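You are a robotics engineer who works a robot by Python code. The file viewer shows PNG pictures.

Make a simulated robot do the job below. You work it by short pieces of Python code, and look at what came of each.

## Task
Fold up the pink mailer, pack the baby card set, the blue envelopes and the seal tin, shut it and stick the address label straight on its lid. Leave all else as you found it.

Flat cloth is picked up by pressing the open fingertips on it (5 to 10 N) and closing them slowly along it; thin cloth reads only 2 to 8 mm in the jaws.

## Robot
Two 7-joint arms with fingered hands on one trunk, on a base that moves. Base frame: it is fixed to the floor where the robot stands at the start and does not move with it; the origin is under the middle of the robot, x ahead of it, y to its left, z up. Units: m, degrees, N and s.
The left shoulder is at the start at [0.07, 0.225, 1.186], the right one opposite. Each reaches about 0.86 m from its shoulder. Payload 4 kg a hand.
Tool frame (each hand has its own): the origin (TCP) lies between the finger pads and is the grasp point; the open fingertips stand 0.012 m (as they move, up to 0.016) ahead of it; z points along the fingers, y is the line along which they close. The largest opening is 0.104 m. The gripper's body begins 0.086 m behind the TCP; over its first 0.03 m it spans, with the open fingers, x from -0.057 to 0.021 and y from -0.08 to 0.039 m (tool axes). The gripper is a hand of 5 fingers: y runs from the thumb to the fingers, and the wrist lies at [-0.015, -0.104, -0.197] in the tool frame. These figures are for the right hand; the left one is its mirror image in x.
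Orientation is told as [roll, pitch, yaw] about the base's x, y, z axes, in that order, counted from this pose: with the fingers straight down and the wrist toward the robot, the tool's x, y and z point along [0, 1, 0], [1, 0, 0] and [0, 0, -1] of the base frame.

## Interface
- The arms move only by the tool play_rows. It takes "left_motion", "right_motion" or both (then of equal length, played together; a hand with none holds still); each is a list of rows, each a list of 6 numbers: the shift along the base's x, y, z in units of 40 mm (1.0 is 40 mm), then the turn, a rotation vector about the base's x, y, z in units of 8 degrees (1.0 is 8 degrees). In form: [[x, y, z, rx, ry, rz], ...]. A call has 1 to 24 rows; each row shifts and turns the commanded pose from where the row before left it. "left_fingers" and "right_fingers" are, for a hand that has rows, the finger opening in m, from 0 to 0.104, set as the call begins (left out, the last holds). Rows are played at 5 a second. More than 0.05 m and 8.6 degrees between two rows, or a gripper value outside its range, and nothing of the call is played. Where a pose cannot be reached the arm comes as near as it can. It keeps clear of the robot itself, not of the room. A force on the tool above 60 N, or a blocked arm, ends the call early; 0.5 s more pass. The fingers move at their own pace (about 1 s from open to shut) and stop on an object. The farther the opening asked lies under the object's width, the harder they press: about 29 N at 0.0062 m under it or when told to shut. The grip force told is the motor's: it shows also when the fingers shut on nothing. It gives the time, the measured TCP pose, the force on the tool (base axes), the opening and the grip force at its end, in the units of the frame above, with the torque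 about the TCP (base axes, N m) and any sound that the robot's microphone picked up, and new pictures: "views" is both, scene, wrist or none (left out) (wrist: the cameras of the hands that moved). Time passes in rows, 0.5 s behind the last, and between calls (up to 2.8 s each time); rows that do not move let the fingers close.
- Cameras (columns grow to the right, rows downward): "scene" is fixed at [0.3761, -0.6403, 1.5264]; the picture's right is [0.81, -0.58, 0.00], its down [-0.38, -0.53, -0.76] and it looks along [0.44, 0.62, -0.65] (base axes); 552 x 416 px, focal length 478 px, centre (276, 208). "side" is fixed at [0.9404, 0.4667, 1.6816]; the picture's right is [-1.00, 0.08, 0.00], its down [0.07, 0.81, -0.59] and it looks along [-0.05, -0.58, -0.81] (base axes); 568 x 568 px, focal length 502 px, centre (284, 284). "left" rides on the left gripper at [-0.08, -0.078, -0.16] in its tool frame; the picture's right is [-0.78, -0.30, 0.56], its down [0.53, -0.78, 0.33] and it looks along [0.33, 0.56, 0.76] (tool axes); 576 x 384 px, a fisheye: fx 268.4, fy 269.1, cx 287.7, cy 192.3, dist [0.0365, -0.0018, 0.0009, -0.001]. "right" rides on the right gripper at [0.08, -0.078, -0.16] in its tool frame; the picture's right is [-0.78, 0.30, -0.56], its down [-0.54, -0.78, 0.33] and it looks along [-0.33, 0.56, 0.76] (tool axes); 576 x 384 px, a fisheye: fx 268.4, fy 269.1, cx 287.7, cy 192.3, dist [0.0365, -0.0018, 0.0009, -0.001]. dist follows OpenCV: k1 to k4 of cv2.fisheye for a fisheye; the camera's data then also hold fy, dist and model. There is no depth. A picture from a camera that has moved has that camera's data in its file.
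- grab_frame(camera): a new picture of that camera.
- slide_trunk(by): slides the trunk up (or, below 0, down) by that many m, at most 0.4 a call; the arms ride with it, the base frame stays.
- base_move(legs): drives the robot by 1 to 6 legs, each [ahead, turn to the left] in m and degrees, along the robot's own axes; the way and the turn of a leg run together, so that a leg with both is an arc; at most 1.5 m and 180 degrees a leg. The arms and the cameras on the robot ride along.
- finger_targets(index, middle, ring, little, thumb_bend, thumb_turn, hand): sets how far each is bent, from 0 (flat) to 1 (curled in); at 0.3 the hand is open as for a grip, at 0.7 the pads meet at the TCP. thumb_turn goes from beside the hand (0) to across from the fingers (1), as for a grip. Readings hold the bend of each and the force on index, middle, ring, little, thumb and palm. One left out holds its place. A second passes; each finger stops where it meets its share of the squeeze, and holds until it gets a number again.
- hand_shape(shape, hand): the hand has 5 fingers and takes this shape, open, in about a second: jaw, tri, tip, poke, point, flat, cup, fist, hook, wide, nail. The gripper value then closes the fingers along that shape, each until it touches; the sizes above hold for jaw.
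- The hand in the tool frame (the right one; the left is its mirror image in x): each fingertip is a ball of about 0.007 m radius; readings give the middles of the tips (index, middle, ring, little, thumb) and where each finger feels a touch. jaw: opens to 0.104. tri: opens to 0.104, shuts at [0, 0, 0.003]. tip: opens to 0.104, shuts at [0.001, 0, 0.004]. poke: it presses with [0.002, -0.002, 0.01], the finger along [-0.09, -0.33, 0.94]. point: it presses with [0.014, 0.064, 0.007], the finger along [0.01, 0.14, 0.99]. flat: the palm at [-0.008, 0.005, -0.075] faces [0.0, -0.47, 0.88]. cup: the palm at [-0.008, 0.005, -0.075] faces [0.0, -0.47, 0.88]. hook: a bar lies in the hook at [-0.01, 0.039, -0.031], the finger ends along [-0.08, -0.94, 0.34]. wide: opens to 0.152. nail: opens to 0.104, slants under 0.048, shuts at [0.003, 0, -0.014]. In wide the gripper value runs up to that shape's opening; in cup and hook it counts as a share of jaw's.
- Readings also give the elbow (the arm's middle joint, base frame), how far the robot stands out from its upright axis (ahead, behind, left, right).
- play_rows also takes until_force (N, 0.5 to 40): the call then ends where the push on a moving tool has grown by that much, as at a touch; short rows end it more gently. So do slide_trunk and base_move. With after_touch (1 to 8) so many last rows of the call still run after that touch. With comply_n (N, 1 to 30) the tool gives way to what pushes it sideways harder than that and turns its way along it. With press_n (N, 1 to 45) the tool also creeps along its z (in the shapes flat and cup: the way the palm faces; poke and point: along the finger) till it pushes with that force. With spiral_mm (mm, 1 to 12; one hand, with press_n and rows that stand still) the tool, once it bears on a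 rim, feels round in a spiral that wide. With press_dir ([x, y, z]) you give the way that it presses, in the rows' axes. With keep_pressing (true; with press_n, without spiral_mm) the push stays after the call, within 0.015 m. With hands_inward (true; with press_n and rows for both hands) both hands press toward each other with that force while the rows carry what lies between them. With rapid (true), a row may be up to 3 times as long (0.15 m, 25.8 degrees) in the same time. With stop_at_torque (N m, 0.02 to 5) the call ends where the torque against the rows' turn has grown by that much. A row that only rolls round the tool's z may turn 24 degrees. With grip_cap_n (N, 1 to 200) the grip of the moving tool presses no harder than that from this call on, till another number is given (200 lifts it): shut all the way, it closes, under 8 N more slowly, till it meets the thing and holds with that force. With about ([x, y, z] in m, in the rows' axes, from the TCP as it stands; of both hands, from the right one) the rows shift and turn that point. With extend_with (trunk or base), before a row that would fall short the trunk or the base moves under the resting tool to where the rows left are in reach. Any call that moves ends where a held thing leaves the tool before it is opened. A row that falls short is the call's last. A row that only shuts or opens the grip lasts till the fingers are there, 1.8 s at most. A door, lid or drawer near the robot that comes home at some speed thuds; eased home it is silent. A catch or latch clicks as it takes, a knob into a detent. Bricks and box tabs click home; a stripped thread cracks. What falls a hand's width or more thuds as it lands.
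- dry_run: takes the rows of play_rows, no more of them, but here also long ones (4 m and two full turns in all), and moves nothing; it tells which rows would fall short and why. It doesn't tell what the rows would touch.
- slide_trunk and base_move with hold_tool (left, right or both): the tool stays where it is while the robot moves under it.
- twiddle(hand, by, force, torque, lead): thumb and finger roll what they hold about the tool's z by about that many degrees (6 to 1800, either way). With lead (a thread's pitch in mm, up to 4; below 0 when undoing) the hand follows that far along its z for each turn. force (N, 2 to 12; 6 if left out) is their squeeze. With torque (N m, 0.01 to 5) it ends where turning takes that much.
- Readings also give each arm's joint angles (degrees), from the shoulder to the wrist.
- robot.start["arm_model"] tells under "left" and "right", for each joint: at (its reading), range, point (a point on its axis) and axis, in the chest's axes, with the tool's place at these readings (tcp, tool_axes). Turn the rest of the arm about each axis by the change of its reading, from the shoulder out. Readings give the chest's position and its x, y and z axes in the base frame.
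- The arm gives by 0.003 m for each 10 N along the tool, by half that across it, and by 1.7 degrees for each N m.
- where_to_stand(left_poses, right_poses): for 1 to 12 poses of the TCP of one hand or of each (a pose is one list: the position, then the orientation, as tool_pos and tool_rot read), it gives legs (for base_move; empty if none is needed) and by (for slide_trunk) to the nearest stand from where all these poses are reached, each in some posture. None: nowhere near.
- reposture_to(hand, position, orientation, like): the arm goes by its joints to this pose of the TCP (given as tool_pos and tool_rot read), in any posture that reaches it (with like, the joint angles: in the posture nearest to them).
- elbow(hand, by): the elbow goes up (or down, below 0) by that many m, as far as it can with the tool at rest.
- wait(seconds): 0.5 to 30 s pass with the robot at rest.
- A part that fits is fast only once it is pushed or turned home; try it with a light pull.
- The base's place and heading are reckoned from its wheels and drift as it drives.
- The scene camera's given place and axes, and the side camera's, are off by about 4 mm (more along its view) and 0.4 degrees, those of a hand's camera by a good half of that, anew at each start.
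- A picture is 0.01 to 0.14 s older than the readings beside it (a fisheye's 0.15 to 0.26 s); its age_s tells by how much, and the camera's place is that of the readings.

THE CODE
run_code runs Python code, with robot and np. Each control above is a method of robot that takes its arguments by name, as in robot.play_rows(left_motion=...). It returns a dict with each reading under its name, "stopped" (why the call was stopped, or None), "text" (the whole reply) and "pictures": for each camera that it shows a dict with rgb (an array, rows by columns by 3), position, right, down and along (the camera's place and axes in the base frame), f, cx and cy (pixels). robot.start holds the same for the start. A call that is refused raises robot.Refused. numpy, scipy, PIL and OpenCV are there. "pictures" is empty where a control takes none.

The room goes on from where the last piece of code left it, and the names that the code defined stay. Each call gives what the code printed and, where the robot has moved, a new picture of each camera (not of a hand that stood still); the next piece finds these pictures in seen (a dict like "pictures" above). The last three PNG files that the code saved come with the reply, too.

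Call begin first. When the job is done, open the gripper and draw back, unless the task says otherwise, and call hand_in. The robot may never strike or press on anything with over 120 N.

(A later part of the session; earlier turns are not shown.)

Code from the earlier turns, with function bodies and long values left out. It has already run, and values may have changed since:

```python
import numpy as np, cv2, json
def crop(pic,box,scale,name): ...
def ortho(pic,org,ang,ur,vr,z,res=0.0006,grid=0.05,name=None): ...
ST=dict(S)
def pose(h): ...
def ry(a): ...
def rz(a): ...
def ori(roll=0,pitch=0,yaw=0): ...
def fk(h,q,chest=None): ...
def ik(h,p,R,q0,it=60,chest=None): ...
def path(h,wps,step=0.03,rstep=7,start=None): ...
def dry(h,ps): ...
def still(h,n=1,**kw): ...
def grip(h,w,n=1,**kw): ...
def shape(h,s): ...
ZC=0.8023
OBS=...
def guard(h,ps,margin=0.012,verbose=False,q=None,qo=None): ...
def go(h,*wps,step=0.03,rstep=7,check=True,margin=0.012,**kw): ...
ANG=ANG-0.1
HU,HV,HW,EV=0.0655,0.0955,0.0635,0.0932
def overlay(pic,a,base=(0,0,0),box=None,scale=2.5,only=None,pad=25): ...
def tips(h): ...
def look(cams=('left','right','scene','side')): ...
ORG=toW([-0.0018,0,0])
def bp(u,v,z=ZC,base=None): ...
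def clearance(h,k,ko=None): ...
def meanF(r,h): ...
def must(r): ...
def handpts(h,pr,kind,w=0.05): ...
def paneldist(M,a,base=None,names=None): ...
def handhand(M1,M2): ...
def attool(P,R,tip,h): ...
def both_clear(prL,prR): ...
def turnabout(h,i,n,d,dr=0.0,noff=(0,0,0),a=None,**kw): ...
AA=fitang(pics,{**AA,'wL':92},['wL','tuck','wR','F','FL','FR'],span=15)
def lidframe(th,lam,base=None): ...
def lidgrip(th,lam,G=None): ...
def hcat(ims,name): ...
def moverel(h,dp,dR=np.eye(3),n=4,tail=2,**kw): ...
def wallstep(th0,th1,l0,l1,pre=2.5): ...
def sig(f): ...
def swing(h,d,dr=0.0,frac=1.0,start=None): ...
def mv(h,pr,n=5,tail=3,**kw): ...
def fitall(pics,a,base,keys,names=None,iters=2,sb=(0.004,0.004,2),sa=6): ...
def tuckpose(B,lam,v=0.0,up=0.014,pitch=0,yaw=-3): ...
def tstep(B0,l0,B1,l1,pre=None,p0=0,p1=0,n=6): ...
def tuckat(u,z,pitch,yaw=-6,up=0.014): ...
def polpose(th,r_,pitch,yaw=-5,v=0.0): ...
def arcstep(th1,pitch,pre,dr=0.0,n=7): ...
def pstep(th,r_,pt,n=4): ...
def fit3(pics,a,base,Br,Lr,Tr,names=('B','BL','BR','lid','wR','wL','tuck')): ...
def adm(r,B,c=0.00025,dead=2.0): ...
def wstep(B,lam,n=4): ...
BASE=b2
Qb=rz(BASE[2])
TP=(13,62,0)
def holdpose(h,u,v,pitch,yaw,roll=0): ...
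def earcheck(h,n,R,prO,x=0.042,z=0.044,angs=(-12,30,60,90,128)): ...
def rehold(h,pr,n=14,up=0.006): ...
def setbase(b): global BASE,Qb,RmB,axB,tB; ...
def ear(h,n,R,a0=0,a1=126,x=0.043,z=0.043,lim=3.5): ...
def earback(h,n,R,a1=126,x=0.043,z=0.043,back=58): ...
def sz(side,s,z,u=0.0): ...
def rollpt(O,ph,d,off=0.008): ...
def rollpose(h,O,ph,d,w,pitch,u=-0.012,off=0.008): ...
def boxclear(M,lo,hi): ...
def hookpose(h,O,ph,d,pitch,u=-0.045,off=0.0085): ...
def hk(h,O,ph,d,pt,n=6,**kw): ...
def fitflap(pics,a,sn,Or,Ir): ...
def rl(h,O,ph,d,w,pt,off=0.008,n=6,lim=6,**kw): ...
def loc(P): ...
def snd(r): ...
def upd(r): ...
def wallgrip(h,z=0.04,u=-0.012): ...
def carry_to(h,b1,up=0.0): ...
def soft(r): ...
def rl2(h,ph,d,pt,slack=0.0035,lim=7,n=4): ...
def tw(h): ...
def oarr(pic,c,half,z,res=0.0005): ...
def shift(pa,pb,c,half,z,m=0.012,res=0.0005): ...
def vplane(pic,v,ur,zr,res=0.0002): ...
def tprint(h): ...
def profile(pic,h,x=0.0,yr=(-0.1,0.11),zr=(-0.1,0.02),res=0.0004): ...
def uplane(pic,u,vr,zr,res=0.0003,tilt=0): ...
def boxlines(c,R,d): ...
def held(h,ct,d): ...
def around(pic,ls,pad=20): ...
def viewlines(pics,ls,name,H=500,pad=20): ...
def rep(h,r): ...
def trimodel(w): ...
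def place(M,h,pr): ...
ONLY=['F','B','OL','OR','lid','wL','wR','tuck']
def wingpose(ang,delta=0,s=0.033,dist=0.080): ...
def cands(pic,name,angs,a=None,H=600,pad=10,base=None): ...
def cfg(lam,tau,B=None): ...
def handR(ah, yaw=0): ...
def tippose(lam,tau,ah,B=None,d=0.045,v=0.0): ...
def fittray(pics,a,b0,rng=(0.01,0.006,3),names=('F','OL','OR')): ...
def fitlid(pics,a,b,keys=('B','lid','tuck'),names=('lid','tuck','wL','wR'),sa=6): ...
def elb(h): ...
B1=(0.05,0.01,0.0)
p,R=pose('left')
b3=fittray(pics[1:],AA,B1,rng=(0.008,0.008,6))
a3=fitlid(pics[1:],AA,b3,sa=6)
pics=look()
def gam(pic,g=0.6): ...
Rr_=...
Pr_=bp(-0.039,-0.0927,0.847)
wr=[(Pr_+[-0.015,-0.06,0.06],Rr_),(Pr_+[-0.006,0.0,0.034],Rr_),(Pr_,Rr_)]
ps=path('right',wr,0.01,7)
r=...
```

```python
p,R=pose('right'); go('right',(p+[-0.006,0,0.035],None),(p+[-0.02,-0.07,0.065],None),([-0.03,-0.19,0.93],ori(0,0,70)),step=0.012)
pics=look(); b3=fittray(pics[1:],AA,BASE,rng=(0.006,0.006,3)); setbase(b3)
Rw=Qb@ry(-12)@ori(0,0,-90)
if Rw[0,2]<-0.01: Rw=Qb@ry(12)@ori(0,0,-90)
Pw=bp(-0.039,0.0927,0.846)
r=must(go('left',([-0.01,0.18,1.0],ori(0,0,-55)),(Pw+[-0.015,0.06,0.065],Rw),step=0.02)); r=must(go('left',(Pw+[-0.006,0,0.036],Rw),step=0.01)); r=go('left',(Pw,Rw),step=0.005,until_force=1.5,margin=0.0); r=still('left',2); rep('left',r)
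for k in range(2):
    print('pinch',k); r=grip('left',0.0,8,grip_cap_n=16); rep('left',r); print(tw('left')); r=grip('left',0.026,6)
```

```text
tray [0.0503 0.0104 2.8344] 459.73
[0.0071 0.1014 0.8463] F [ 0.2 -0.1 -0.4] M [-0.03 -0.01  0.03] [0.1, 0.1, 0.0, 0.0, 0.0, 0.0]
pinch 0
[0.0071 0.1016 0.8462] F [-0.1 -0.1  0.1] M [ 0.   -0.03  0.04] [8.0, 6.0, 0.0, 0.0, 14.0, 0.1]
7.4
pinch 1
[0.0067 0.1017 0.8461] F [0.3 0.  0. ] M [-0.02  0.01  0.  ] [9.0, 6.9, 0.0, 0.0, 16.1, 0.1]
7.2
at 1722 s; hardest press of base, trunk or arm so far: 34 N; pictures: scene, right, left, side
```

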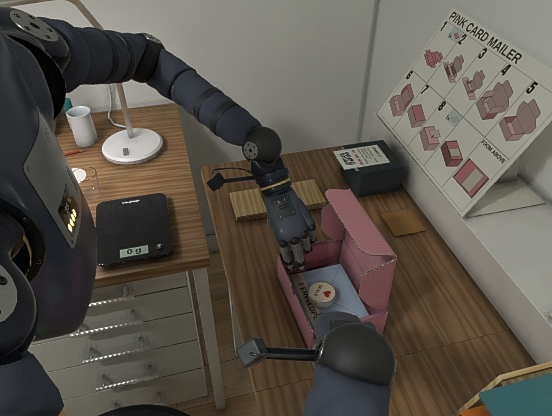

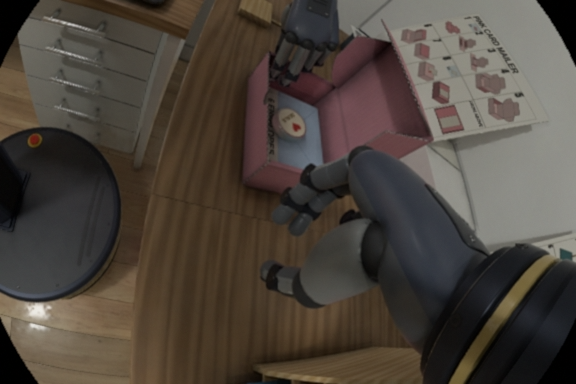

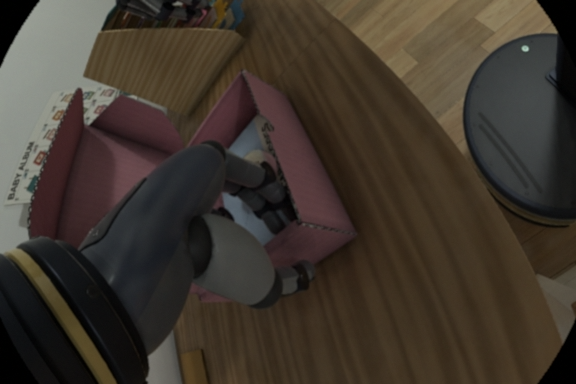

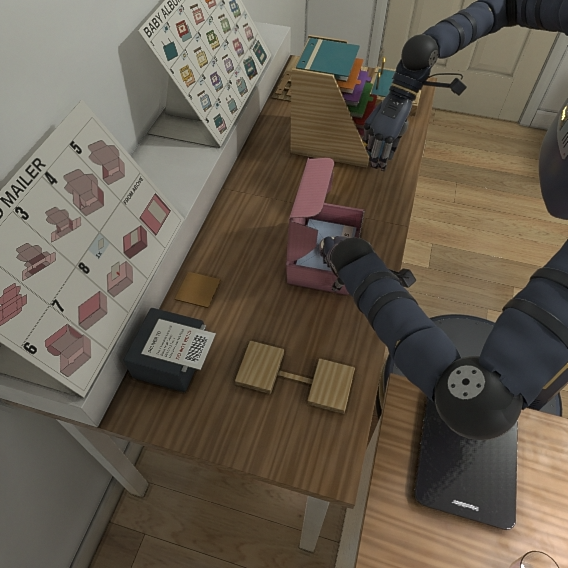

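```python
OBS['rack']=((0.0,-0.56,0.8),(0.33,-0.298,1.1))
p,R=pose('left'); go('left',(p+[-0.006,0,0.038],None),(p+[-0.02,0.07,0.07],None),([0.0,0.18,1.0],ori(0,0,-55)),([0.06,0.15,1.08],ori(0,0,0)),step=0.015)
grip('left',0.042,5,grip_cap_n=12); tips('left')
pics=look(); b3=fittray(pics,AA,BASE,rng=(0.006,0.006,3)); a3=fitlid(pics,AA,b3,sa=6); AA.update(a3); setbase(b3)
TF=(np.array(ST['left_fingertips'][0])+np.array(ST['left_fingertips'][1]))/2; TT=np.array(ST['left_fingertips'][4]); print(TF,TT)
from scipy.optimize import brentq
def ridge(lam,tau,a,B=None,rf=0.009,rt=0.0085,v=-0.015):
    B=AA['B'] if B is None else B; c,s=lambda x:np.cos(np.radians(x)),lambda x:np.sin(np.radians(x))
    H=np.array([HU+HW*c(B),HW*s(B)]); eL=np.array([c(lam),s(lam)]); nL=np.array([s(lam),-c(lam)]); al=lam+tau; eT=np.array([c(al),s(al)]); nT=np.array([s(al),-c(al)])
    G=H+0.128*eL; F=G-a*eL+rf*nL; d=TF-TT; D=np.hypot(d[1],d[2])
    b=brentq(lambda b:np.linalg.norm(G+b*eT+rt*nT-F)-D,0.012,0.12); T=G+b*eT+rt*nT
    y=(F-T)/D; ah=np.degrees(np.arctan2(y[0],-y[1]))+np.degrees(np.arctan2(d[2],d[1])); R=handR(ah)
    return (bp(F[0],v,ZC-0.001+F[1])-R@TF,R),ah,b
S4=[(91,71,0.02),(100,76,0.022),(110,84,0.026),(120,94,0.031),(130,100,0.035),(140,104,0.038),(150,105,0.04),(156,104,0.04),(161,100,0.039)]
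q=ST['left_joint angles']; kR=fk('right',ST['right_joint angles'])
for s in S4:
    pr,ah,b=ridge(*s); q,e,k=ik('left',*pr,q,300); c=clearance('left',k,kR)
    print(s,'ah %.0f b %.3f'%(ah,b),np.round(pr[0],3),round(e,4),np.round(q).astype(int),'clr',round(c[0],3),{n:(float(x[0]),x[1]) for n,x in paneldist(place(trimodel(0.042),'left',pr),cfg(s[0],s[1])).items() if x[0]<20})
```

```text
left [0.54, 0.54, 0.95, 0.96, 0.55, 1.0] [[-9, 28, 4], [9, 28, 4], [25, -8, -56], [36, -8, -62], [-1, -28, 3]]
tray [0.0505 0.0108 2.1152] 658.862
B 88.9 lam 89.8 tuck 74.3 662.774
[0.00005 0.028   0.0037 ] [-0.0008 -0.0278  0.0032]
(91, 71, 0.02) ah 46 b 0.035 [ 0.107 -0.002  0.995] 0.0001 [  76   14  -74   67   78 -100   53] clr 0.153 {'lid': (0.3, 'I3.0'), 'tuck': (0.3, 'T3.0')}
(100, 76, 0.022) ah 57 b 0.034 [ 0.087 -0.003  0.989] 0.0 [ 74  20 -75  85  71 -96  63] clr 0.16 {'lid': (0.3, 'I3.0'), 'tuck': (0.3, 'T3.0')}
(110, 84, 0.026) ah 68 b 0.033 [ 0.067 -0.004  0.978] 0.0 [ 72  25 -78 100  61 -92  73] clr 0.132 {'lid': (0.3, 'I3.0'), 'tuck': (0.3, 'T3.0')}
(120, 94, 0.031) ah 79 b 0.032 [ 0.05  -0.004  0.962] 0.0 [ 70  27 -83 111  47 -91  82] clr 0.104 {'lid': (0.3, 'I3.0'), 'tuck': (0.3, 'T3.0')}
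(130, 100, 0.035) ah 88 b 0.031 [ 0.037 -0.005  0.947] 0.0 [ 68  28 -88 118  34 -92  90] clr 0.08 {'lid': (0.3, 'M3.0'), 'tuck': (0.3, 'T3.0')}
(140, 104, 0.038) ah 96 b 0.030 [ 0.026 -0.005  0.93 ] 0.0 [ 65  28 -94 122  20 -94  96] clr 0.066 {'lid': (0.3, 'I3.0'), 'tuck': (0.3, 'T3.0')}
(150, 105, 0.04) ah 103 b 0.027 [ 0.018 -0.005  0.914] 0.0 [ 62  27 -99 123   8 -96 100] clr 0.064 {'lid': (0.3, 'M3.0'), 'tuck': (0.3, 'T3.0')}
(156, 104, 0.04) ah 108 b 0.027 [ 0.013 -0.006  0.904] 0.0 [  60   27 -103  123   -1  -97  103] clr 0.069 {'F': (18.9, 'T3.0'), 'lid': (0.3, 'I3.0'), 'tuck': (0.3, 'T3.0')}
(161, 100, 0.039) ah 111 b 0.026 [ 0.009 -0.006  0.896] 0.0 [  59   26 -106  122   -6  -99  105] clr 0.076 {'F': (9.4, 'T3.0'), 'lid': (0.3, 'I3.0'), 'tuck': (0.3, 'T3.0')}
at 1729 s; hardest press of base, trunk or arm so far: 34 N; pictures: scene, left, side
```

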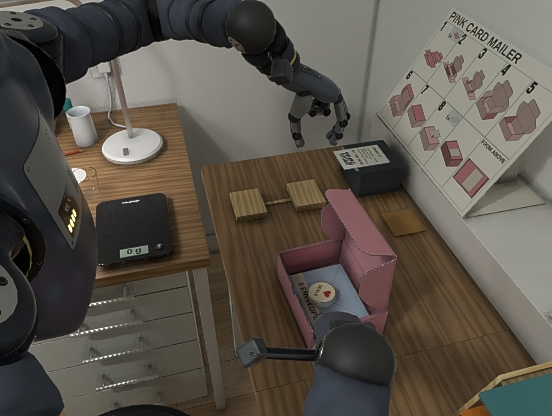

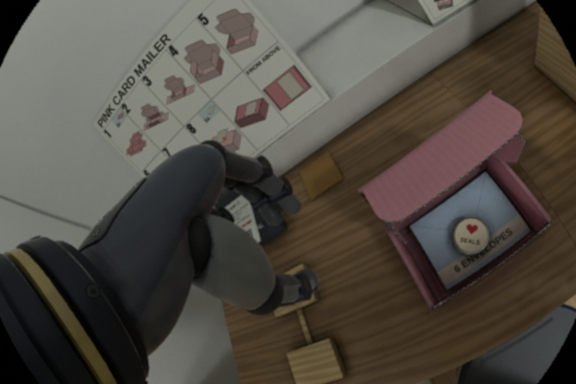

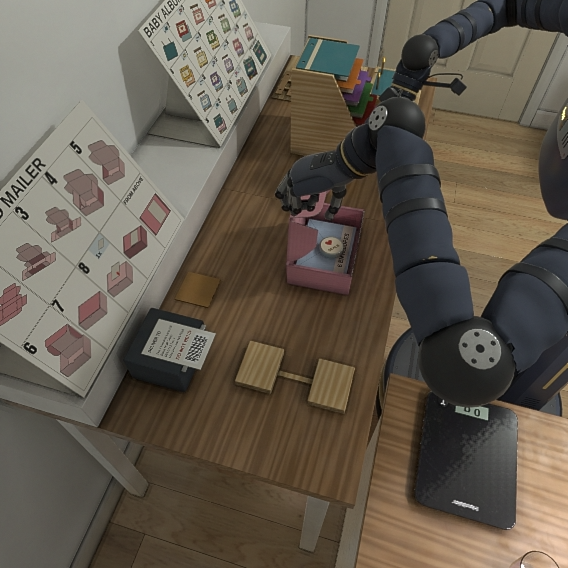

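```python
pr,ah,b=ridge(90,72,0.02)
r=must(go('left',([0.13,0.03,1.08],handR(65)),(pr[0]-pr[1][:,2]*0.04,pr[1]),step=0.02,margin=0.02)); r=go('left',(pr[0]-pr[1][:,2]*0.002,pr[1]),step=0.005,until_force=1.5); r=still('left',2); rep('left',r)
for s in [(99,76,0.022),(108,82,0.025),(117,88,0.028),(125,92,0.03)]:
    r=soft(mv('left',ridge(*s)[0],n=6,tail=3)); print(s,end=' '); rep('left',r)
    if np.linalg.norm(meanF(r,'left'))>4: break
pics=look(); b3=fittray(pics,AA,BASE,rng=(0.01,0.006,3)); a3=fitlid(pics,cfg(s[0],s[1]),b3,sa=6)
hcat([overlay(p,a3,b3,scale=3.5,only=ONLY) for p in pics[1:]],'b.png'); overlay(pics[0],a3,b3,scale=3,only=ONLY).save('a.png')
```

```text
[ 0.1113 -0.0017  0.9948] F [ 0.1 -0.1  0.6] M [-0.02  0.    0.02] [0.0, 0.1, 0.0, 0.0, 0.1, 0.0]
(99, 76, 0.022) [ 0.0892 -0.0024  0.99  ] F [0.2 0.2 0.4] M [ 0.04 -0.01  0.01] [0.0, 0.1, 0.0, 0.0, 0.4, 0.0]
(108, 82, 0.025) [ 0.0698 -0.0054  0.9805] F [0.1 0.4 0.6] M [0.01 0.01 0.01] [0.1, 0.1, 0.0, 0.0, 0.4, 0.1]
(117, 88, 0.028) [ 0.0548 -0.0036  0.9693] F [-0.  -0.4  1.3] M [ 0.    0.02 -0.01] [0.0, 0.0, 0.1, 0.0, 1.0, 0.0]
(125, 92, 0.03) [ 0.0418 -0.0029  0.9567] F [-0.7 -0.2  1.1] M [0.05 0.02 0.02] [0.0, 0.0, 0.0, 0.0, 1.0, 0.0]
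tray [0.0563 0.0169 5.8391] 581.455
B 91.0 lam 128.0 tuck 89.1 560.686
at 1742 s; hardest press of base, trunk or arm so far: 34 N; pictures: scene, left, side, b.png, a.png
```

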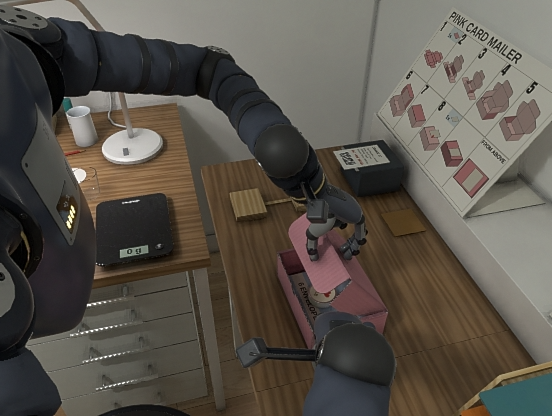

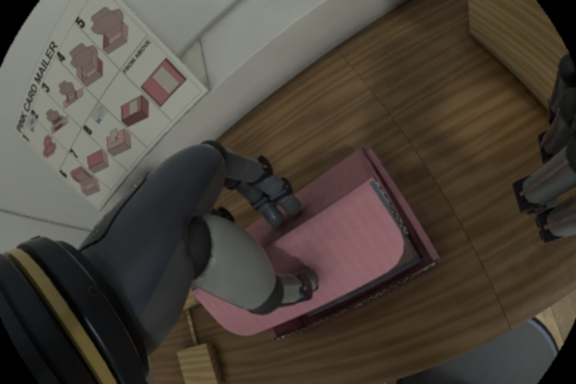

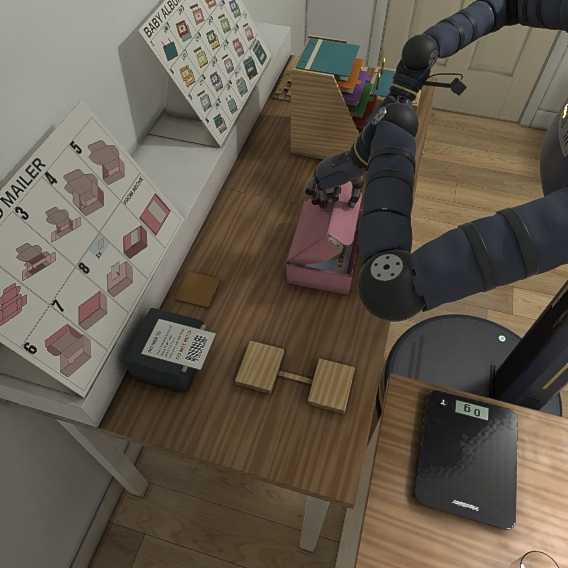

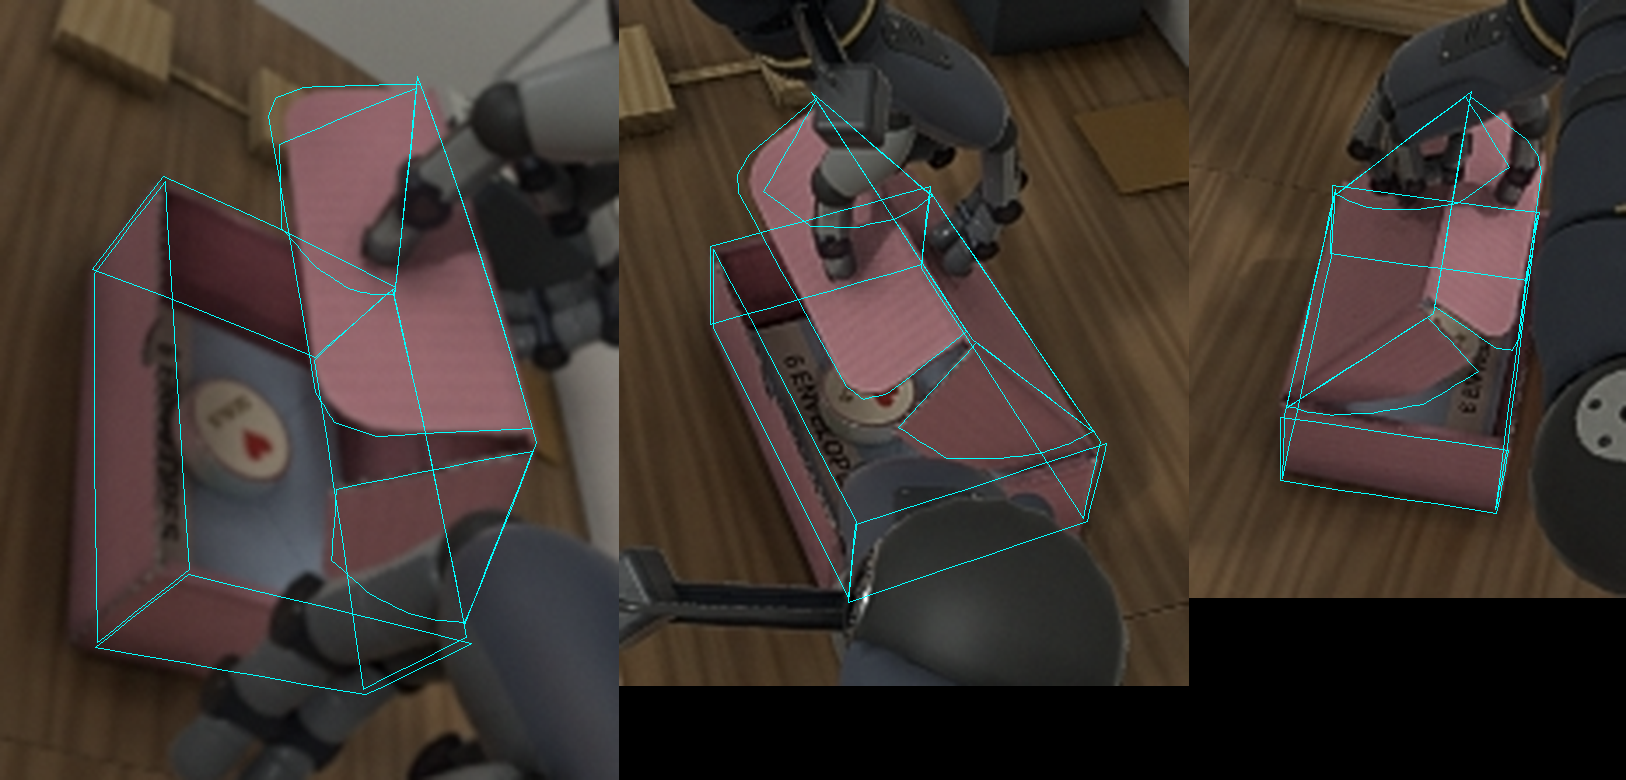

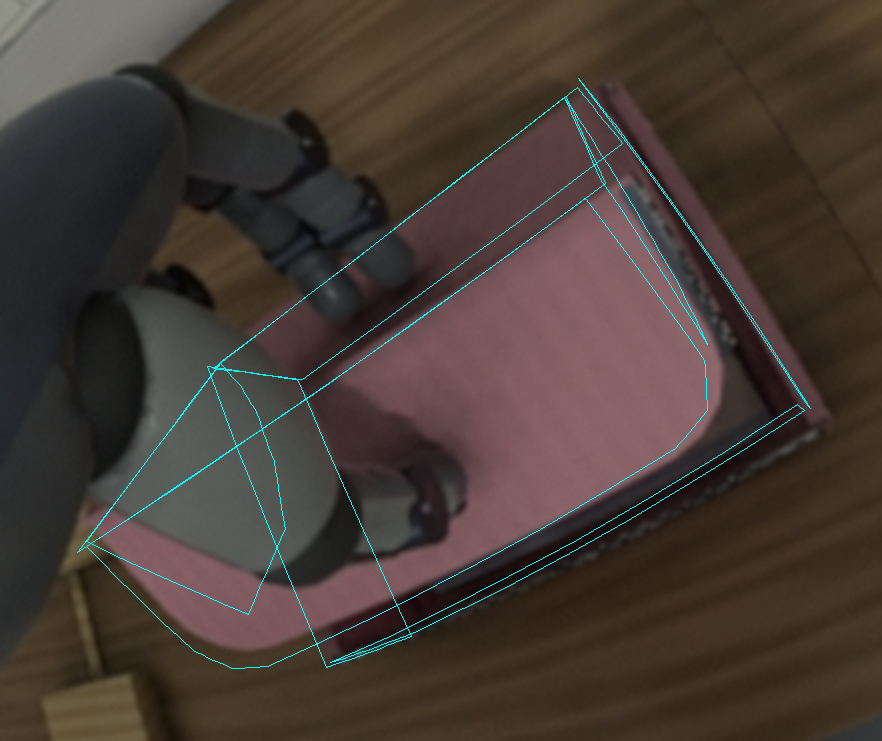

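```python
b3=fittray(pics,AA,BASE,rng=(0.002,0.002,0),names=('F','OL','OR')); a3=fitlid(pics,cfg(s[0],s[1]),BASE,sa=6)
hcat([overlay(p,a3,BASE,scale=3.5,only=ONLY) for p in pics[1:]],'b.png'); overlay(pics[0],a3,BASE,scale=3,only=ONLY).save('a.png'); tprint('left')
```

```text
tray [0.0505 0.0101 2.5026] 576.393
B 88.3 lam 125.4 tuck 91.6 598.635
ff [0.0, 0.1, 0.0, 0.1, 0.8, 0.0] w 0.0428 tips [[0.0693, -0.0107, 0.9503], [0.0691, 0.007, 0.9501], [0.0395, 0.0219, 1.014], [0.0126, -0.0036, 0.9571]]
touch [None, None, None, [0.0171, -0.0039, 0.9516]]
at 1742 s; hardest press of base, trunk or arm so far: 34 N; pictures: b.png, a.png
```

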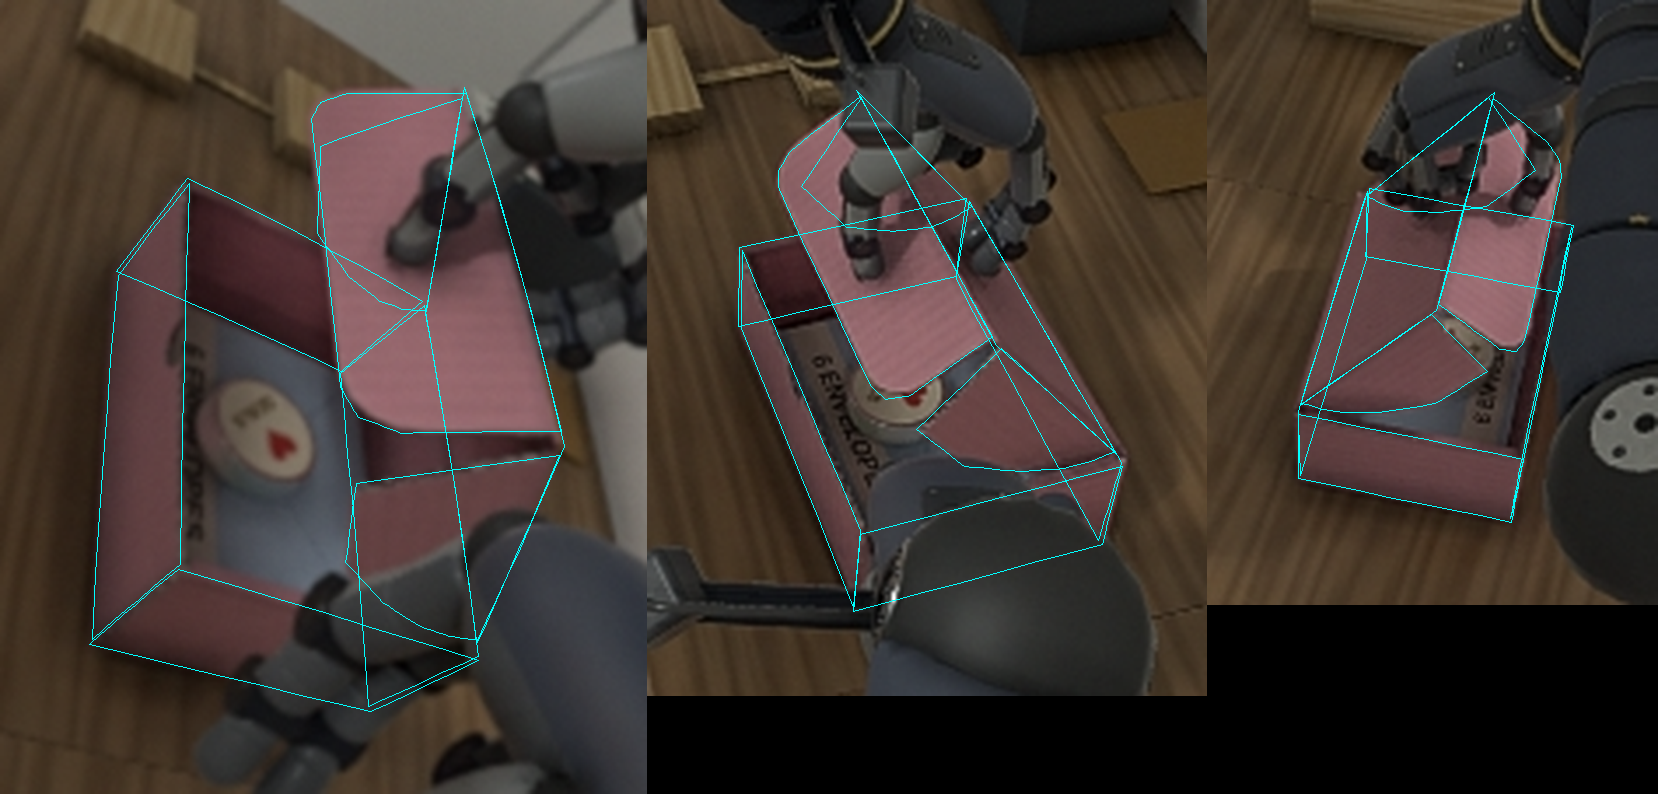

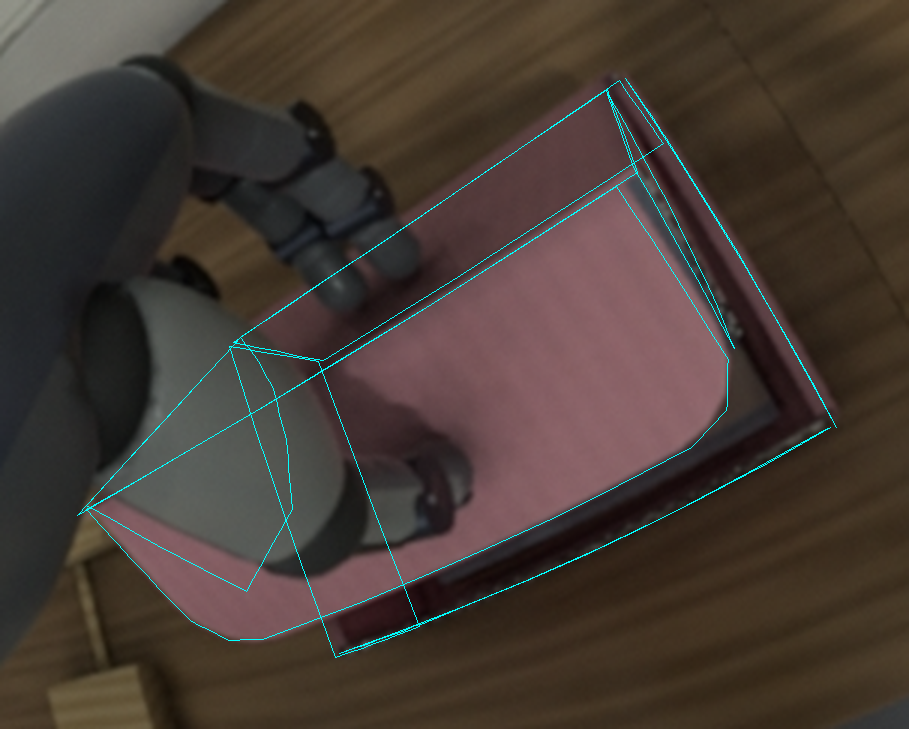

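```python
AA.update(a3)
print(TP)
best=[]
for yaw in (45,60,75,90):
  for pitch in (-10,0,10):
    for roll in (-25,-15,0,15,25):
        R=rz(BASE[2]+yaw)@ori(roll,pitch,0); pr=attool(bp(0.0665+0.0085,-0.02,0.832),R,TP,'right')
        M=handpts('right',pr,'point'); Mo=M[~((M[:,4]==0)&(M[:,5]>2.01))]
        d=min(v[0] for v in paneldist(Mo,AA).values()); dt=min(v[0] for v in paneldist(M,AA).values())
        q,e,k=ik('right',*pr,ST['right_joint angles'],200); c=clearance('right',k,fk('left',ST['left_joint angles']))
        hh=handhand(M,place(trimodel(0.042),'left',pose('left')))
        if e<0.002 and dt>-0.5 and c[0]>0.02: best.append((d,yaw,pitch,roll,dt,round(c[0],3),c[1:],hh,np.round(q).astype(int).tolist()))
for b in sorted(best,reverse=True)[:14]: print(b)
```

```text
(13, 62, 0)
(np.float64(-0.4), 90, -10, 15, np.float64(-0.4), np.float64(0.022), ('fore', 'rack'), 86, [62, -3, -62, 7, 107, -80, -93])
at 1742 s; hardest press of base, trunk or arm so far: 34 N; pictures: none, as the robot has not moved
```

```python
for yaw in (30,45,60,75,90,105):
  for pitch,roll in ((0,0),(-15,0),(0,-15),(-15,-15),(0,15),(15,0)):
        R=rz(BASE[2]+yaw)@ori(roll,pitch,0); pr=attool(bp(0.0665+0.0085,-0.02,0.84),R,TP,'right')
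        M=handpts('right',pr,'point')
        d=min((v[0],n,v[1]) for n,v in paneldist(M,AA).items())
        q,e,k=ik('right',*pr,ST['right_joint angles'],200); c=clearance('right',k,fk('left',ST['left_joint angles']))
        print(yaw,pitch,roll,'z',np.round(R[:,2],2),d,round(e,4),round(c[0],3),c[1:],np.round(q).astype(int).tolist())
```

```text
30 0 0 z [ 0.  0. -1.] (np.float64(-22.1), 'lid', 'P0.7') 0.0001 0.027 ('fore2', 'left cam') [38, 23, -64, 97, 25, -63, 33]
30 -15 0 z [ 0.22  0.14 -0.97] (np.float64(-18.9), 'wR', 'P0.3') 0.0 0.082 ('fore2', 'left cam') [24, 24, -56, 99, 8, -46, 33]
30 0 -15 z [ 0.14 -0.22 -0.97] (np.float64(-24.3), 'tuck', 'P0.8') 0.0 0.02 ('fore2', 'left cam') [39, 18, -69, 98, 10, -74, 34]
30 -15 -15 z [ 0.35 -0.09 -0.93] (np.float64(-22.2), 'wR', 'P0.7') 0.0 0.078 ('fore2', 'left cam') [24, 19, -61, 100, -11, -58, 36]
30 0 15 z [-0.14  0.22 -0.97] (np.float64(-12.1), 'wR', 'T0.2') 0.0 0.022 ('fore', 'rack') [38, 27, -62, 93, 43, -52, 28]
30 15 0 z [-0.22 -0.14 -0.97] (np.float64(-13.5), 'lid', 'T0.7') 0.0 -0.014 ('cam', 'left palm') [50, 18, -68, 88, 40, -75, 31]
45 0 0 z [ 0.  0. -1.] (np.float64(-13.0), 'wR', 'T0.2') 0.0 0.012 ('fore', 'rack') [43, 26, -66, 92, 41, -54, 13]
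45 -15 0 z [ 0.18  0.19 -0.97] (np.float64(-16.2), 'lid', 'P0.2') 0.0 0.032 ('fore2', 'rack') [32, 29, -60, 94, 34, -36, 10]
45 0 -15 z [ 0.19 -0.18 -0.97] (np.float64(-24.0), 'lid', 'P0.8') 0.0 0.023 ('fore2', 'left cam') [41, 23, -68, 98, 21, -62, 18]
45 -15 -15 z [ 0.36  0.01 -0.93] (np.float64(-17.8), 'wR', 'P0.7') 0.0 0.076 ('fore2', 'rack') [27, 26, -59, 99, 7, -44, 19]
45 0 15 z [-0.19  0.18 -0.97] (np.float64(-13.0), 'wR', 'T0.8') 0.0 -0.012 ('fore', 'rack') [44, 27, -64, 84, 64, -49, 2]
45 15 0 z [-0.18 -0.19 -0.97] (np.float64(-12.7), 'lid', 'T1.0') 0.0 -0.008 ('cam', 'left palm') [53, 19, -70, 84, 50, -70, 12]
60 0 0 z [ 0.  0. -1.] (np.float64(-14.0), 'wR', 'T0.8') 0.0 -0.017 ('fore', 'rack') [48, 26, -67, 84, 61, -51, -13]
60 -15 0 z [ 0.12  0.23 -0.97] (np.float64(-9.7), 'B', 'M1.8') 0.0001 -0.013 ('fore2', 'rack') [40, 30, -65, 84, 70, -32, -27]
60 0 -15 z [ 0.23 -0.12 -0.97] (np.float64(-14.1), 'lid', 'P0.7') 0.0 0.014 ('fore', 'rack') [45, 26, -69, 93, 37, -52, -3]
60 -15 -15 z [ 0.35  0.1  -0.93] (np.float64(-17.3), 'wR', 'P0.3') 0.0 0.027 ('fore2', 'rack') [34, 30, -64, 93, 34, -32, -6]
60 0 15 z [-0.23  0.12 -0.97] (np.float64(-10.1), 'lid', 'T1.0') 0.0001 -0.039 ('fore', 'rack') [49, 23, -65, 72, 82, -55, -25]
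60 15 0 z [-0.12 -0.23 -0.97] (np.float64(-9.8), 'lid', 'T1.7') 0.0 -0.013 ('fore', 'rack') [56, 19, -71, 78, 60, -67, -8]
75 0 0 z [ 0.  0. -1.] (np.float64(-9.6), 'lid', 'T1.5') 0.0 -0.036 ('fore', 'rack') [52, 23, -68, 73, 78, -54, -40]
75 -15 0 z [ 0.06  0.25 -0.97] (np.float64(-7.8), 'IR', 'T1.5') 0.0 -0.035 ('fore2', 'rack') [44, 25, -62, 70, 94, -45, -61]
75 0 -15 z [ 0.25 -0.06 -0.97] (np.float64(-11.7), 'wR', 'T1.0') 0.0 -0.015 ('fore', 'rack') [49, 27, -70, 86, 57, -47, -29]
75 -15 -15 z [ 0.31  0.19 -0.93] (np.float64(-9.5), 'B', 'I1.5') 0.0 -0.017 ('fore2', 'rack') [42, 31, -68, 84, 74, -29, -47]
75 0 15 z [-0.25  0.06 -0.97] (np.float64(-8.4), 'lid', 'T2.0') 0.0 -0.039 ('fore', 'rack') [54, 16, -65, 55, 93, -65, -49]
75 15 0 z [-0.06 -0.25 -0.97] (np.float64(-6.5), 'lid', 'T2.0') 0.0 -0.02 ('fore', 'rack') [58, 16, -72, 70, 70, -67, -30]
90 0 0 z [ 0.  0. -1.] (np.float64(-5.1), 'lid', 'T2.0') 0.0 -0.037 ('fore', 'rack') [56, 16, -67, 59, 89, -63, -64]
90 -15 0 z [-0.01  0.26 -0.97] (np.float64(-9.0), 'B', 'T2.0') 0.0 -0.046 ('fore', 'rack') [50, 17, -61, 51, 104, -61, -83]
90 0 -15 z [ 0.26  0.01 -0.97] (np.float64(-9.7), 'lid', 'T1.7') 0.0 -0.035 ('fore', 'rack') [52, 24, -69, 75, 77, -50, -59]
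90 -15 -15 z [ 0.25  0.26 -0.93] (np.float64(-8.6), 'BR', 'T1.5') 0.0 -0.038 ('fore2', 'rack') [45, 25, -62, 69, 97, -44, -81]
90 0 15 z [-0.26 -0.01 -0.97] (np.float64(-0.2), 'B', 'I3.0') 0.0 -0.005 ('fore', 'rack') [61, 4, -66, 30, 98, -77, -73]
90 15 0 z [ 0.01 -0.26 -0.97] (np.float64(-0.2), 'B', 'I3.0') 0.0 -0.018 ('fore', 'rack') [61, 12, -73, 59, 77, -70, -51]
105 0 0 z [ 0.  0. -1.] (np.float64(-0.2), 'B', 'I3.0') 0.0 -0.012 ('fore', 'rack') [61, 7, -67, 38, 96, -73, -87]
105 -15 0 z [-0.08  0.25 -0.97] (np.float64(-0.2), 'B', 'I3.0') 0.0016 0.021 ('fore', 'rack') [63, -3, -61, 7, 109, -80, -113]
105 0 -15 z [ 0.25  0.08 -0.97] (np.float64(-3.4), 'B', 'I1.5') 0.0 -0.039 ('fore', 'rack') [55, 18, -68, 62, 90, -59, -84]
105 -15 -15 z [ 0.17  0.32 -0.93] (np.float64(-2.0), 'B', 'T2.0') 0.0001 -0.043 ('fore', 'rack') [50, 16, -60, 50, 106, -62, -103]
105 0 15 z [-0.25 -0.08 -0.97] (np.float64(-0.2), 'B', 'I3.0') 0.0213 0.041 ('fore', 'rack') [68, -9, -69, 3, 100, -85, -96]
105 15 0 z [ 0.08 -0.25 -0.97] (np.float64(-0.2), 'B', 'I3.0') 0.0 0.001 ('fore', 'rack') [64, 6, -73, 47, 83, -74, -72]
at 1742 s; hardest press of base, trunk or arm so far: 34 N; pictures: none, as the robot has not moved
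```

```python
best=[]; kL=fk('left',ST['left_joint angles']); A160=cfg(160,100)
prL=ridge(156,104,0.034,v=-0.04)[0]; qL,eL,kL2=ik('left',*prL,ST['left_joint angles'],200)
for kind,w,tip in (('point',0.05,TP),('tip',0.07,(6,42,4)),('tip',0.1,(6,57,4))):
 for vv in (-0.075,-0.06):
  for yaw in (15,30,45,60):
   for pitch in (-15,0,15):
    for roll in (0,15,30,45):
        R=rz(BASE[2]+yaw)@ori(roll,pitch,0); pr=attool(bp(0.0665+0.0095,vv,0.84),R,tip,'right')
        M=handpts('right',pr,kind,w); Mo=M[~((M[:,4]==0)&(M[:,5]>2.3))]
        d=min(v[0] for v in paneldist(Mo,AA).values())
        if d<1.5 or (M[:,2]-M[:,3]).min()<0.81: continue
        Mo=M[M[:,4]!=0]; d2=min(min(v[0] for v in paneldist(Mo,a).values()) for a in (AA,A160))
        q,e,k=ik('right',*pr,ST['right_joint angles'],200); c=min(clearance('right',k,kL),clearance('right',k,kL2))
        if e<0.002 and c[0]>0.015: best.append((round(min(c[0]*1000/3,d2),1),kind,w,vv,yaw,pitch,roll,float(d),float(d2),round(c[0],3),c[1:],np.round(q).astype(int).tolist()))
for b in sorted(best,reverse=True)[:14]: print(b)
```

```text
at 1742 s; hardest press of base, trunk or arm so far: 34 N; pictures: none, as the robot has not moved
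```

```python
best=[]
prL=ridge(156,104,0.034,v=-0.015)[0]; qL,eL,kL2=ik('left',*prL,ST['left_joint angles'],200)
for kind,w,tip in (('point',0.05,TP),('tip',0.07,(6,42,4)),('tip',0.1,(6,57,4))):
 for vv in (-0.08,-0.065):
  for yaw in (0,15,30,45):
   for pitch in (-30,-15,0,15):
    for roll in (0,15,30,45,60):
        R=rz(BASE[2]+yaw)@ori(roll,pitch,0); pr=attool(bp(0.0665+0.0095,vv,0.845),R,tip,'right')
        M=handpts('right',pr,kind,w); Mo=M[~((M[:,4]==0)&(M[:,5]>1.9))]
        d=min((v[0],n,v[1]) for n,v in paneldist(Mo,AA).items())
        if d[0]<1 or (M[:,2]-M[:,3]).min()<0.806: continue
        q,e,k=ik('right',*pr,ST['right_joint angles'],200); c=min(clearance('right',k,kL),clearance('right',k,kL2))
        best.append((round(c[0],3),c[1:],kind,w,vv,yaw,pitch,roll,d,round(e,4),np.round(q).astype(int).tolist()))
print(len(best))
for b in sorted(best,reverse=True)[:16]: print(b)
hcat([ortho(p,ORG,ANG,(-0.12,0.36),(-0.45,-0.15),0.8005,res=0.001,grid=0.05) for p in (pics[3],pics[0])],'a.png')
hcat([vplane(p,-0.298,(-0.1,0.36),(0.79,1.15),res=0.0008) for p in (pics[3],pics[0])],'b.png')
```

```text
105
(np.float64(0.026), ('fore2', 'rack'), 'tip', 0.07, -0.08, 15, 0, 15, (np.float64(3.6), 'OR', 'T3.0'), np.float64(0.0), [34, 29, -57, 99, 31, -57, 45])
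(np.float64(0.017), ('cam', 'left palm'), 'tip', 0.07, -0.08, 30, 0, 0, (np.float64(3.5), 'B', 'I1.8'), np.float64(0.0), [40, 29, -63, 98, 30, -60, 30])
(np.float64(0.015), ('fore2', 'rack'), 'tip', 0.07, -0.08, 15, -15, 30, (np.float64(1.6), 'B', 'I1.7'), np.float64(0.0), [21, 32, -49, 95, 40, -27, 31])
(np.float64(0.003), ('fore2', 'rack'), 'tip', 0.07, -0.08, 30, -15, 15, (np.float64(1.5), 'B', 'I1.7'), np.float64(0.0), [29, 35, -56, 95, 43, -32, 19])
(np.float64(0.001), ('fore2', 'rack'), 'tip', 0.07, -0.065, 45, 0, 0, (np.float64(2.5), 'lid', 'M1.8'), np.float64(0.0), [44, 29, -65, 93, 46, -54, 10])
(np.float64(-0.001), ('fore', 'rack'), 'tip', 0.1, -0.08, 15, 15, 15, (np.float64(1.6), 'B', 'I1.8'), np.float64(0.0), [44, 28, -62, 94, 47, -69, 45])
(np.float64(-0.005), ('fore2', 'rack'), 'tip', 0.07, -0.08, 15, 0, 30, (np.float64(3.2), 'OR', 'T3.0'), np.float64(0.0), [33, 33, -56, 94, 49, -42, 39])
(np.float64(-0.006), ('fore2', 'rack'), 'tip', 0.07, -0.08, 45, 0, 0, (np.float64(2.7), 'B', 'I1.8'), np.float64(0.0002), [44, 31, -65, 93, 47, -53, 8])
(np.float64(-0.007), ('cam', 'left palm'), 'tip', 0.07, -0.08, 30, 15, 0, (np.float64(7.7), 'B', 'I1.8'), np.float64(0.0), [50, 23, -67, 89, 44, -73, 26])
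(np.float64(-0.008), ('fore', 'rack'), 'tip', 0.07, -0.08, 15, 15, 15, (np.float64(2.9), 'OR', 'T3.0'), np.float64(0.0), [46, 26, -62, 90, 47, -68, 43])
(np.float64(-0.01), ('fore2', 'rack'), 'tip', 0.07, -0.08, 30, 0, 15, (np.float64(6.0), 'B', 'I1.8'), np.float64(0.0), [40, 32, -61, 93, 50, -50, 23])
(np.float64(-0.014), ('fore', 'rack'), 'tip', 0.07, -0.065, 45, 15, 0, (np.float64(6.1), 'B', 'I1.8'), np.float64(0.0), [53, 22, -69, 84, 53, -69, 9])
(np.float64(-0.02), ('fore', 'rack'), 'tip', 0.07, -0.08, 45, 15, 0, (np.float64(6.1), 'B', 'I1.8'), np.float64(0.0), [53, 24, -69, 85, 53, -69, 8])
(np.float64(-0.021), ('fore2', 'rack'), 'tip', 0.1, -0.08, 15, 15, 30, (np.float64(2.4), 'B', 'I1.8'), np.float64(0.0), [41, 32, -59, 92, 60, -57, 42])
(np.float64(-0.022), ('fore2', 'rack'), 'tip', 0.07, -0.08, 15, -15, 45, (np.float64(1.5), 'OR', 'T3.0'), np.float64(0.0), [25, 35, -54, 85, 96, -18, -11])
(np.float64(-0.022), ('fore', 'rack'), 'tip', 0.1, -0.065, 30, 15, 15, (np.float64(2.7), 'B', 'I1.8'), np.float64(0.0), [49, 27, -64, 87, 58, -66, 26])
at 1742 s; hardest press of base, trunk or arm so far: 34 N; pictures: a.png, b.png
```

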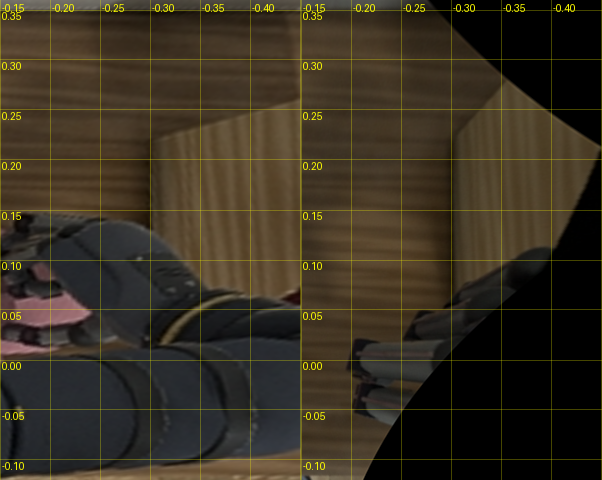

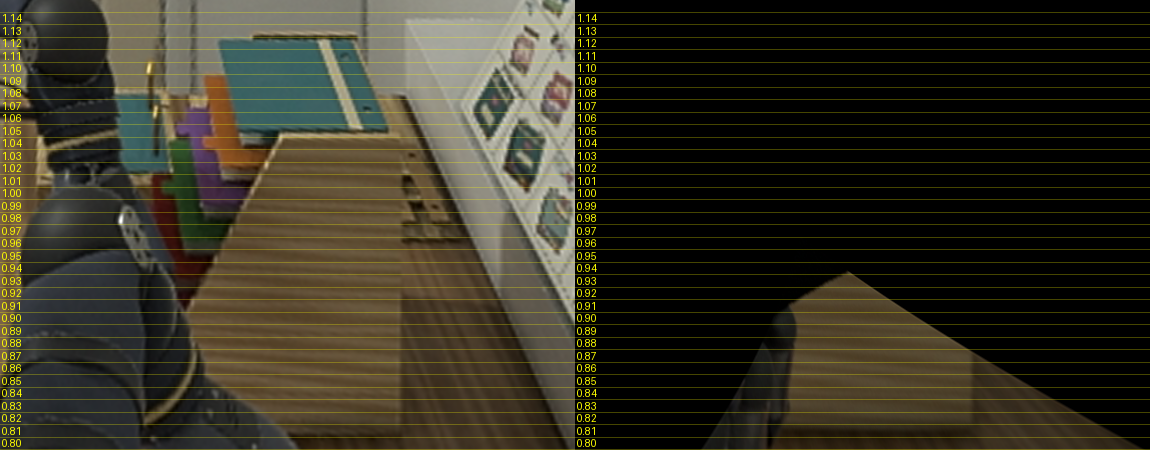

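```python
del OBS['rack']
for i,(u0,zt) in enumerate(((0.085,1.06),(0.05,1.02),(0.02,0.95),(-0.015,0.88))): OBS['rack%d'%i]=((u0,-0.56,0.8),(0.23,-0.298,zt))
best=[]
for kind,w,tip in (('tip',0.05,(6,32,4)),('tip',0.07,(6,42,4)),('tip',0.1,(6,57,4))):
 for vv in (-0.075,-0.06,-0.045):
  for yaw in (30,45,60,75):
   for pitch in (-15,0,15):
    for roll in (0,15,30):
        R=rz(BASE[2]+yaw)@ori(roll,pitch,0); pr=attool(bp(0.0665+0.0095,vv,0.845),R,tip,'right')
        M=handpts('right',pr,kind,w); Mo=M[~((M[:,4]==0)&(M[:,5]>1.9))]
        d=min((v[0],n,v[1]) for n,v in paneldist(Mo,AA).items())
        if d[0]<3 or (M[:,2]-M[:,3]).min()<0.806: continue
        q,e,k=ik('right',*pr,ST['right_joint angles'],200); c=min(clearance('right',k,kL),clearance('right',k,kL2))
        best.append((round(c[0],3),c[1:],kind,w,vv,yaw,pitch,roll,d,round(e,4),np.round(q).astype(int).tolist()))
print(len(best))
for b in sorted(best,reverse=True)[:16]: print(b)
```

```text
133
(np.float64(0.049), ('fore', 'rack0'), 'tip', 0.05, -0.06, 75, 15, 30, (np.float64(12.2), 'B', 'I1.8'), np.float64(0.0001), [65, -1, -68, 19, 95, -83, -50])
(np.float64(0.048), ('fore', 'rack0'), 'tip', 0.07, -0.045, 75, 15, 30, (np.float64(10.7), 'B', 'I1.8'), np.float64(0.0), [65, 0, -68, 22, 94, -83, -48])
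(np.float64(0.041), ('fore2', 'rack1'), 'tip', 0.05, -0.075, 45, -15, 0, (np.float64(3.1), 'B', 'I1.8'), np.float64(0.0002), [35, 33, -60, 94, 42, -35, 6])
(np.float64(0.041), ('cam', 'left palm'), 'tip', 0.05, -0.075, 45, 0, 0, (np.float64(6.4), 'OR', 'M2.0'), np.float64(0.0), [45, 29, -65, 91, 47, -53, 8])
(np.float64(0.036), ('fore2', 'rack2'), 'tip', 0.05, -0.075, 30, -15, 15, (np.float64(3.7), 'OR', 'M1.7'), np.float64(0.0), [31, 33, -56, 94, 42, -33, 19])
(np.float64(0.035), ('cam', 'left cam'), 'tip', 0.05, -0.06, 75, 15, 0, (np.float64(3.0), 'B', 'I1.8'), np.float64(0.0), [59, 17, -72, 70, 70, -68, -30])
(np.float64(0.034), ('fore', 'rack0'), 'tip', 0.07, -0.06, 75, 15, 30, (np.float64(10.7), 'B', 'I1.8'), np.float64(0.0001), [64, 2, -68, 25, 95, -83, -48])
(np.float64(0.034), ('fore', 'rack0'), 'tip', 0.05, -0.075, 75, 15, 30, (np.float64(12.2), 'B', 'I1.8'), np.float64(0.0), [65, 1, -68, 22, 95, -84, -50])
(np.float64(0.033), ('fore', 'rack0'), 'tip', 0.07, -0.045, 75, 15, 15, (np.float64(6.3), 'B', 'I1.8'), np.float64(0.0001), [61, 11, -70, 53, 84, -74, -36])
(np.float64(0.033), ('fore', 'rack0'), 'tip', 0.05, -0.075, 75, 15, 0, (np.float64(3.0), 'B', 'I1.8'), np.float64(0.0), [58, 19, -71, 71, 71, -68, -31])
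(np.float64(0.032), ('fore2', 'rack1'), 'tip', 0.07, -0.075, 30, 0, 15, (np.float64(6.0), 'B', 'I1.8'), np.float64(0.0), [40, 32, -61, 93, 50, -50, 23])
(np.float64(0.03), ('fore2', 'rack1'), 'tip', 0.05, -0.075, 30, 0, 15, (np.float64(5.0), 'OR', 'M1.8'), np.float64(0.0), [41, 30, -61, 90, 50, -50, 23])
(np.float64(0.03), ('cam', 'left cam'), 'tip', 0.05, -0.075, 60, 15, 0, (np.float64(6.9), 'B', 'I1.8'), np.float64(0.0), [56, 21, -70, 77, 62, -67, -12])
(np.float64(0.029), ('fore', 'rack0'), 'tip', 0.1, -0.045, 75, 15, 30, (np.float64(8.4), 'B', 'I1.8'), np.float64(0.0), [64, 4, -68, 30, 95, -83, -45])
(np.float64(0.029), ('fore', 'rack0'), 'tip', 0.05, -0.06, 75, 15, 15, (np.float64(7.8), 'B', 'I1.8'), np.float64(0.0001), [61, 11, -70, 52, 84, -74, -37])
(np.float64(0.028), ('fore', 'rack0'), 'tip', 0.07, -0.045, 60, 15, 15, (np.float64(8.2), 'B', 'I1.8'), np.float64(0.0), [57, 17, -68, 65, 77, -69, -16])
at 1742 s; hardest press of base, trunk or arm so far: 34 N; pictures: none, as the robot has not moved
```

```python
grip('right',0.05,5,grip_cap_n=12); tips('right')
Rs=rz(BASE[2]+45)@ori(0,-9,0); ti=np.array(ST['right_fingertips'][0])
Ps=bp(0.0665+0.001+0.009,-0.070,0.846)-Rs@ti
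for vv in (-0.015,-0.03):
    for lam,tau in((128,96),(145,105),(158,103)):
        prL=ridge(lam,tau,0.033,v=vv)[0]; print(vv,lam,both_clear(prL,(Ps,Rs))[:2],handhand(place(trimodel(0.042),'left',prL),place(trimodel(0.05),'right',(Ps,Rs))))
ws=[(Ps+[-0.03,-0.10,0.04],Rs),(Ps+[0.012,-0.06,0.005],Rs),(Ps+[0.012,0,0],Rs),(Ps+[0.004,0,0],Rs)]
ps=path('right',ws,0.012,7); print([float(min(v[0] for v in paneldist(place(trimodel(0.05),'right',pr),AA).values())) for pr in ps]); print(guard('right',ps,verbose=True),dry('right',ps)[:100])
```

```text
right [0.51, 0.51, 0.95, 0.96, 0.51, 1.0] [[9, 32, 3], [-8, 32, 4], [-26, -7, -56], [-36, -8, -61], [0, -33, 3]]
-0.015 128 (40, ('fore2', 'rack1')) 58
-0.015 145 (37, ('cam', 'right cam')) 71
-0.015 158 (40, ('fore2', 'rack1')) 81
-0.03 128 (40, ('fore2', 'rack1')) 46
-0.03 145 (34, ('cam', 'right cam')) 59
-0.03 158 (37, ('palm', 'right cam')) 70
[62.9, 61.7, 60.9, 60.1, 60.8, 61.7, 63.2, 63.4, 64.2, 64.8, 65.6, 67.1, 59.8, 51.5, 43.7, 37.4, 33.1, 31.6, 25.2, 19.6, 15.5, 14.5, 14.9, 15.3, 7.3]
clearance -0.004 ('fore2', 'rack1', 17) of 25 err 0.0002 q [ 40  31 -62  92  44 -43   6] elb [-0.17 -0.43  1.04]
False every row is in reach
right fingertips at the last pose, as now bent (base frame): [[0.83, -0.337, 0
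at 1744 s; hardest press of base, trunk or arm so far: 34 N; pictures: scene, right, side
```

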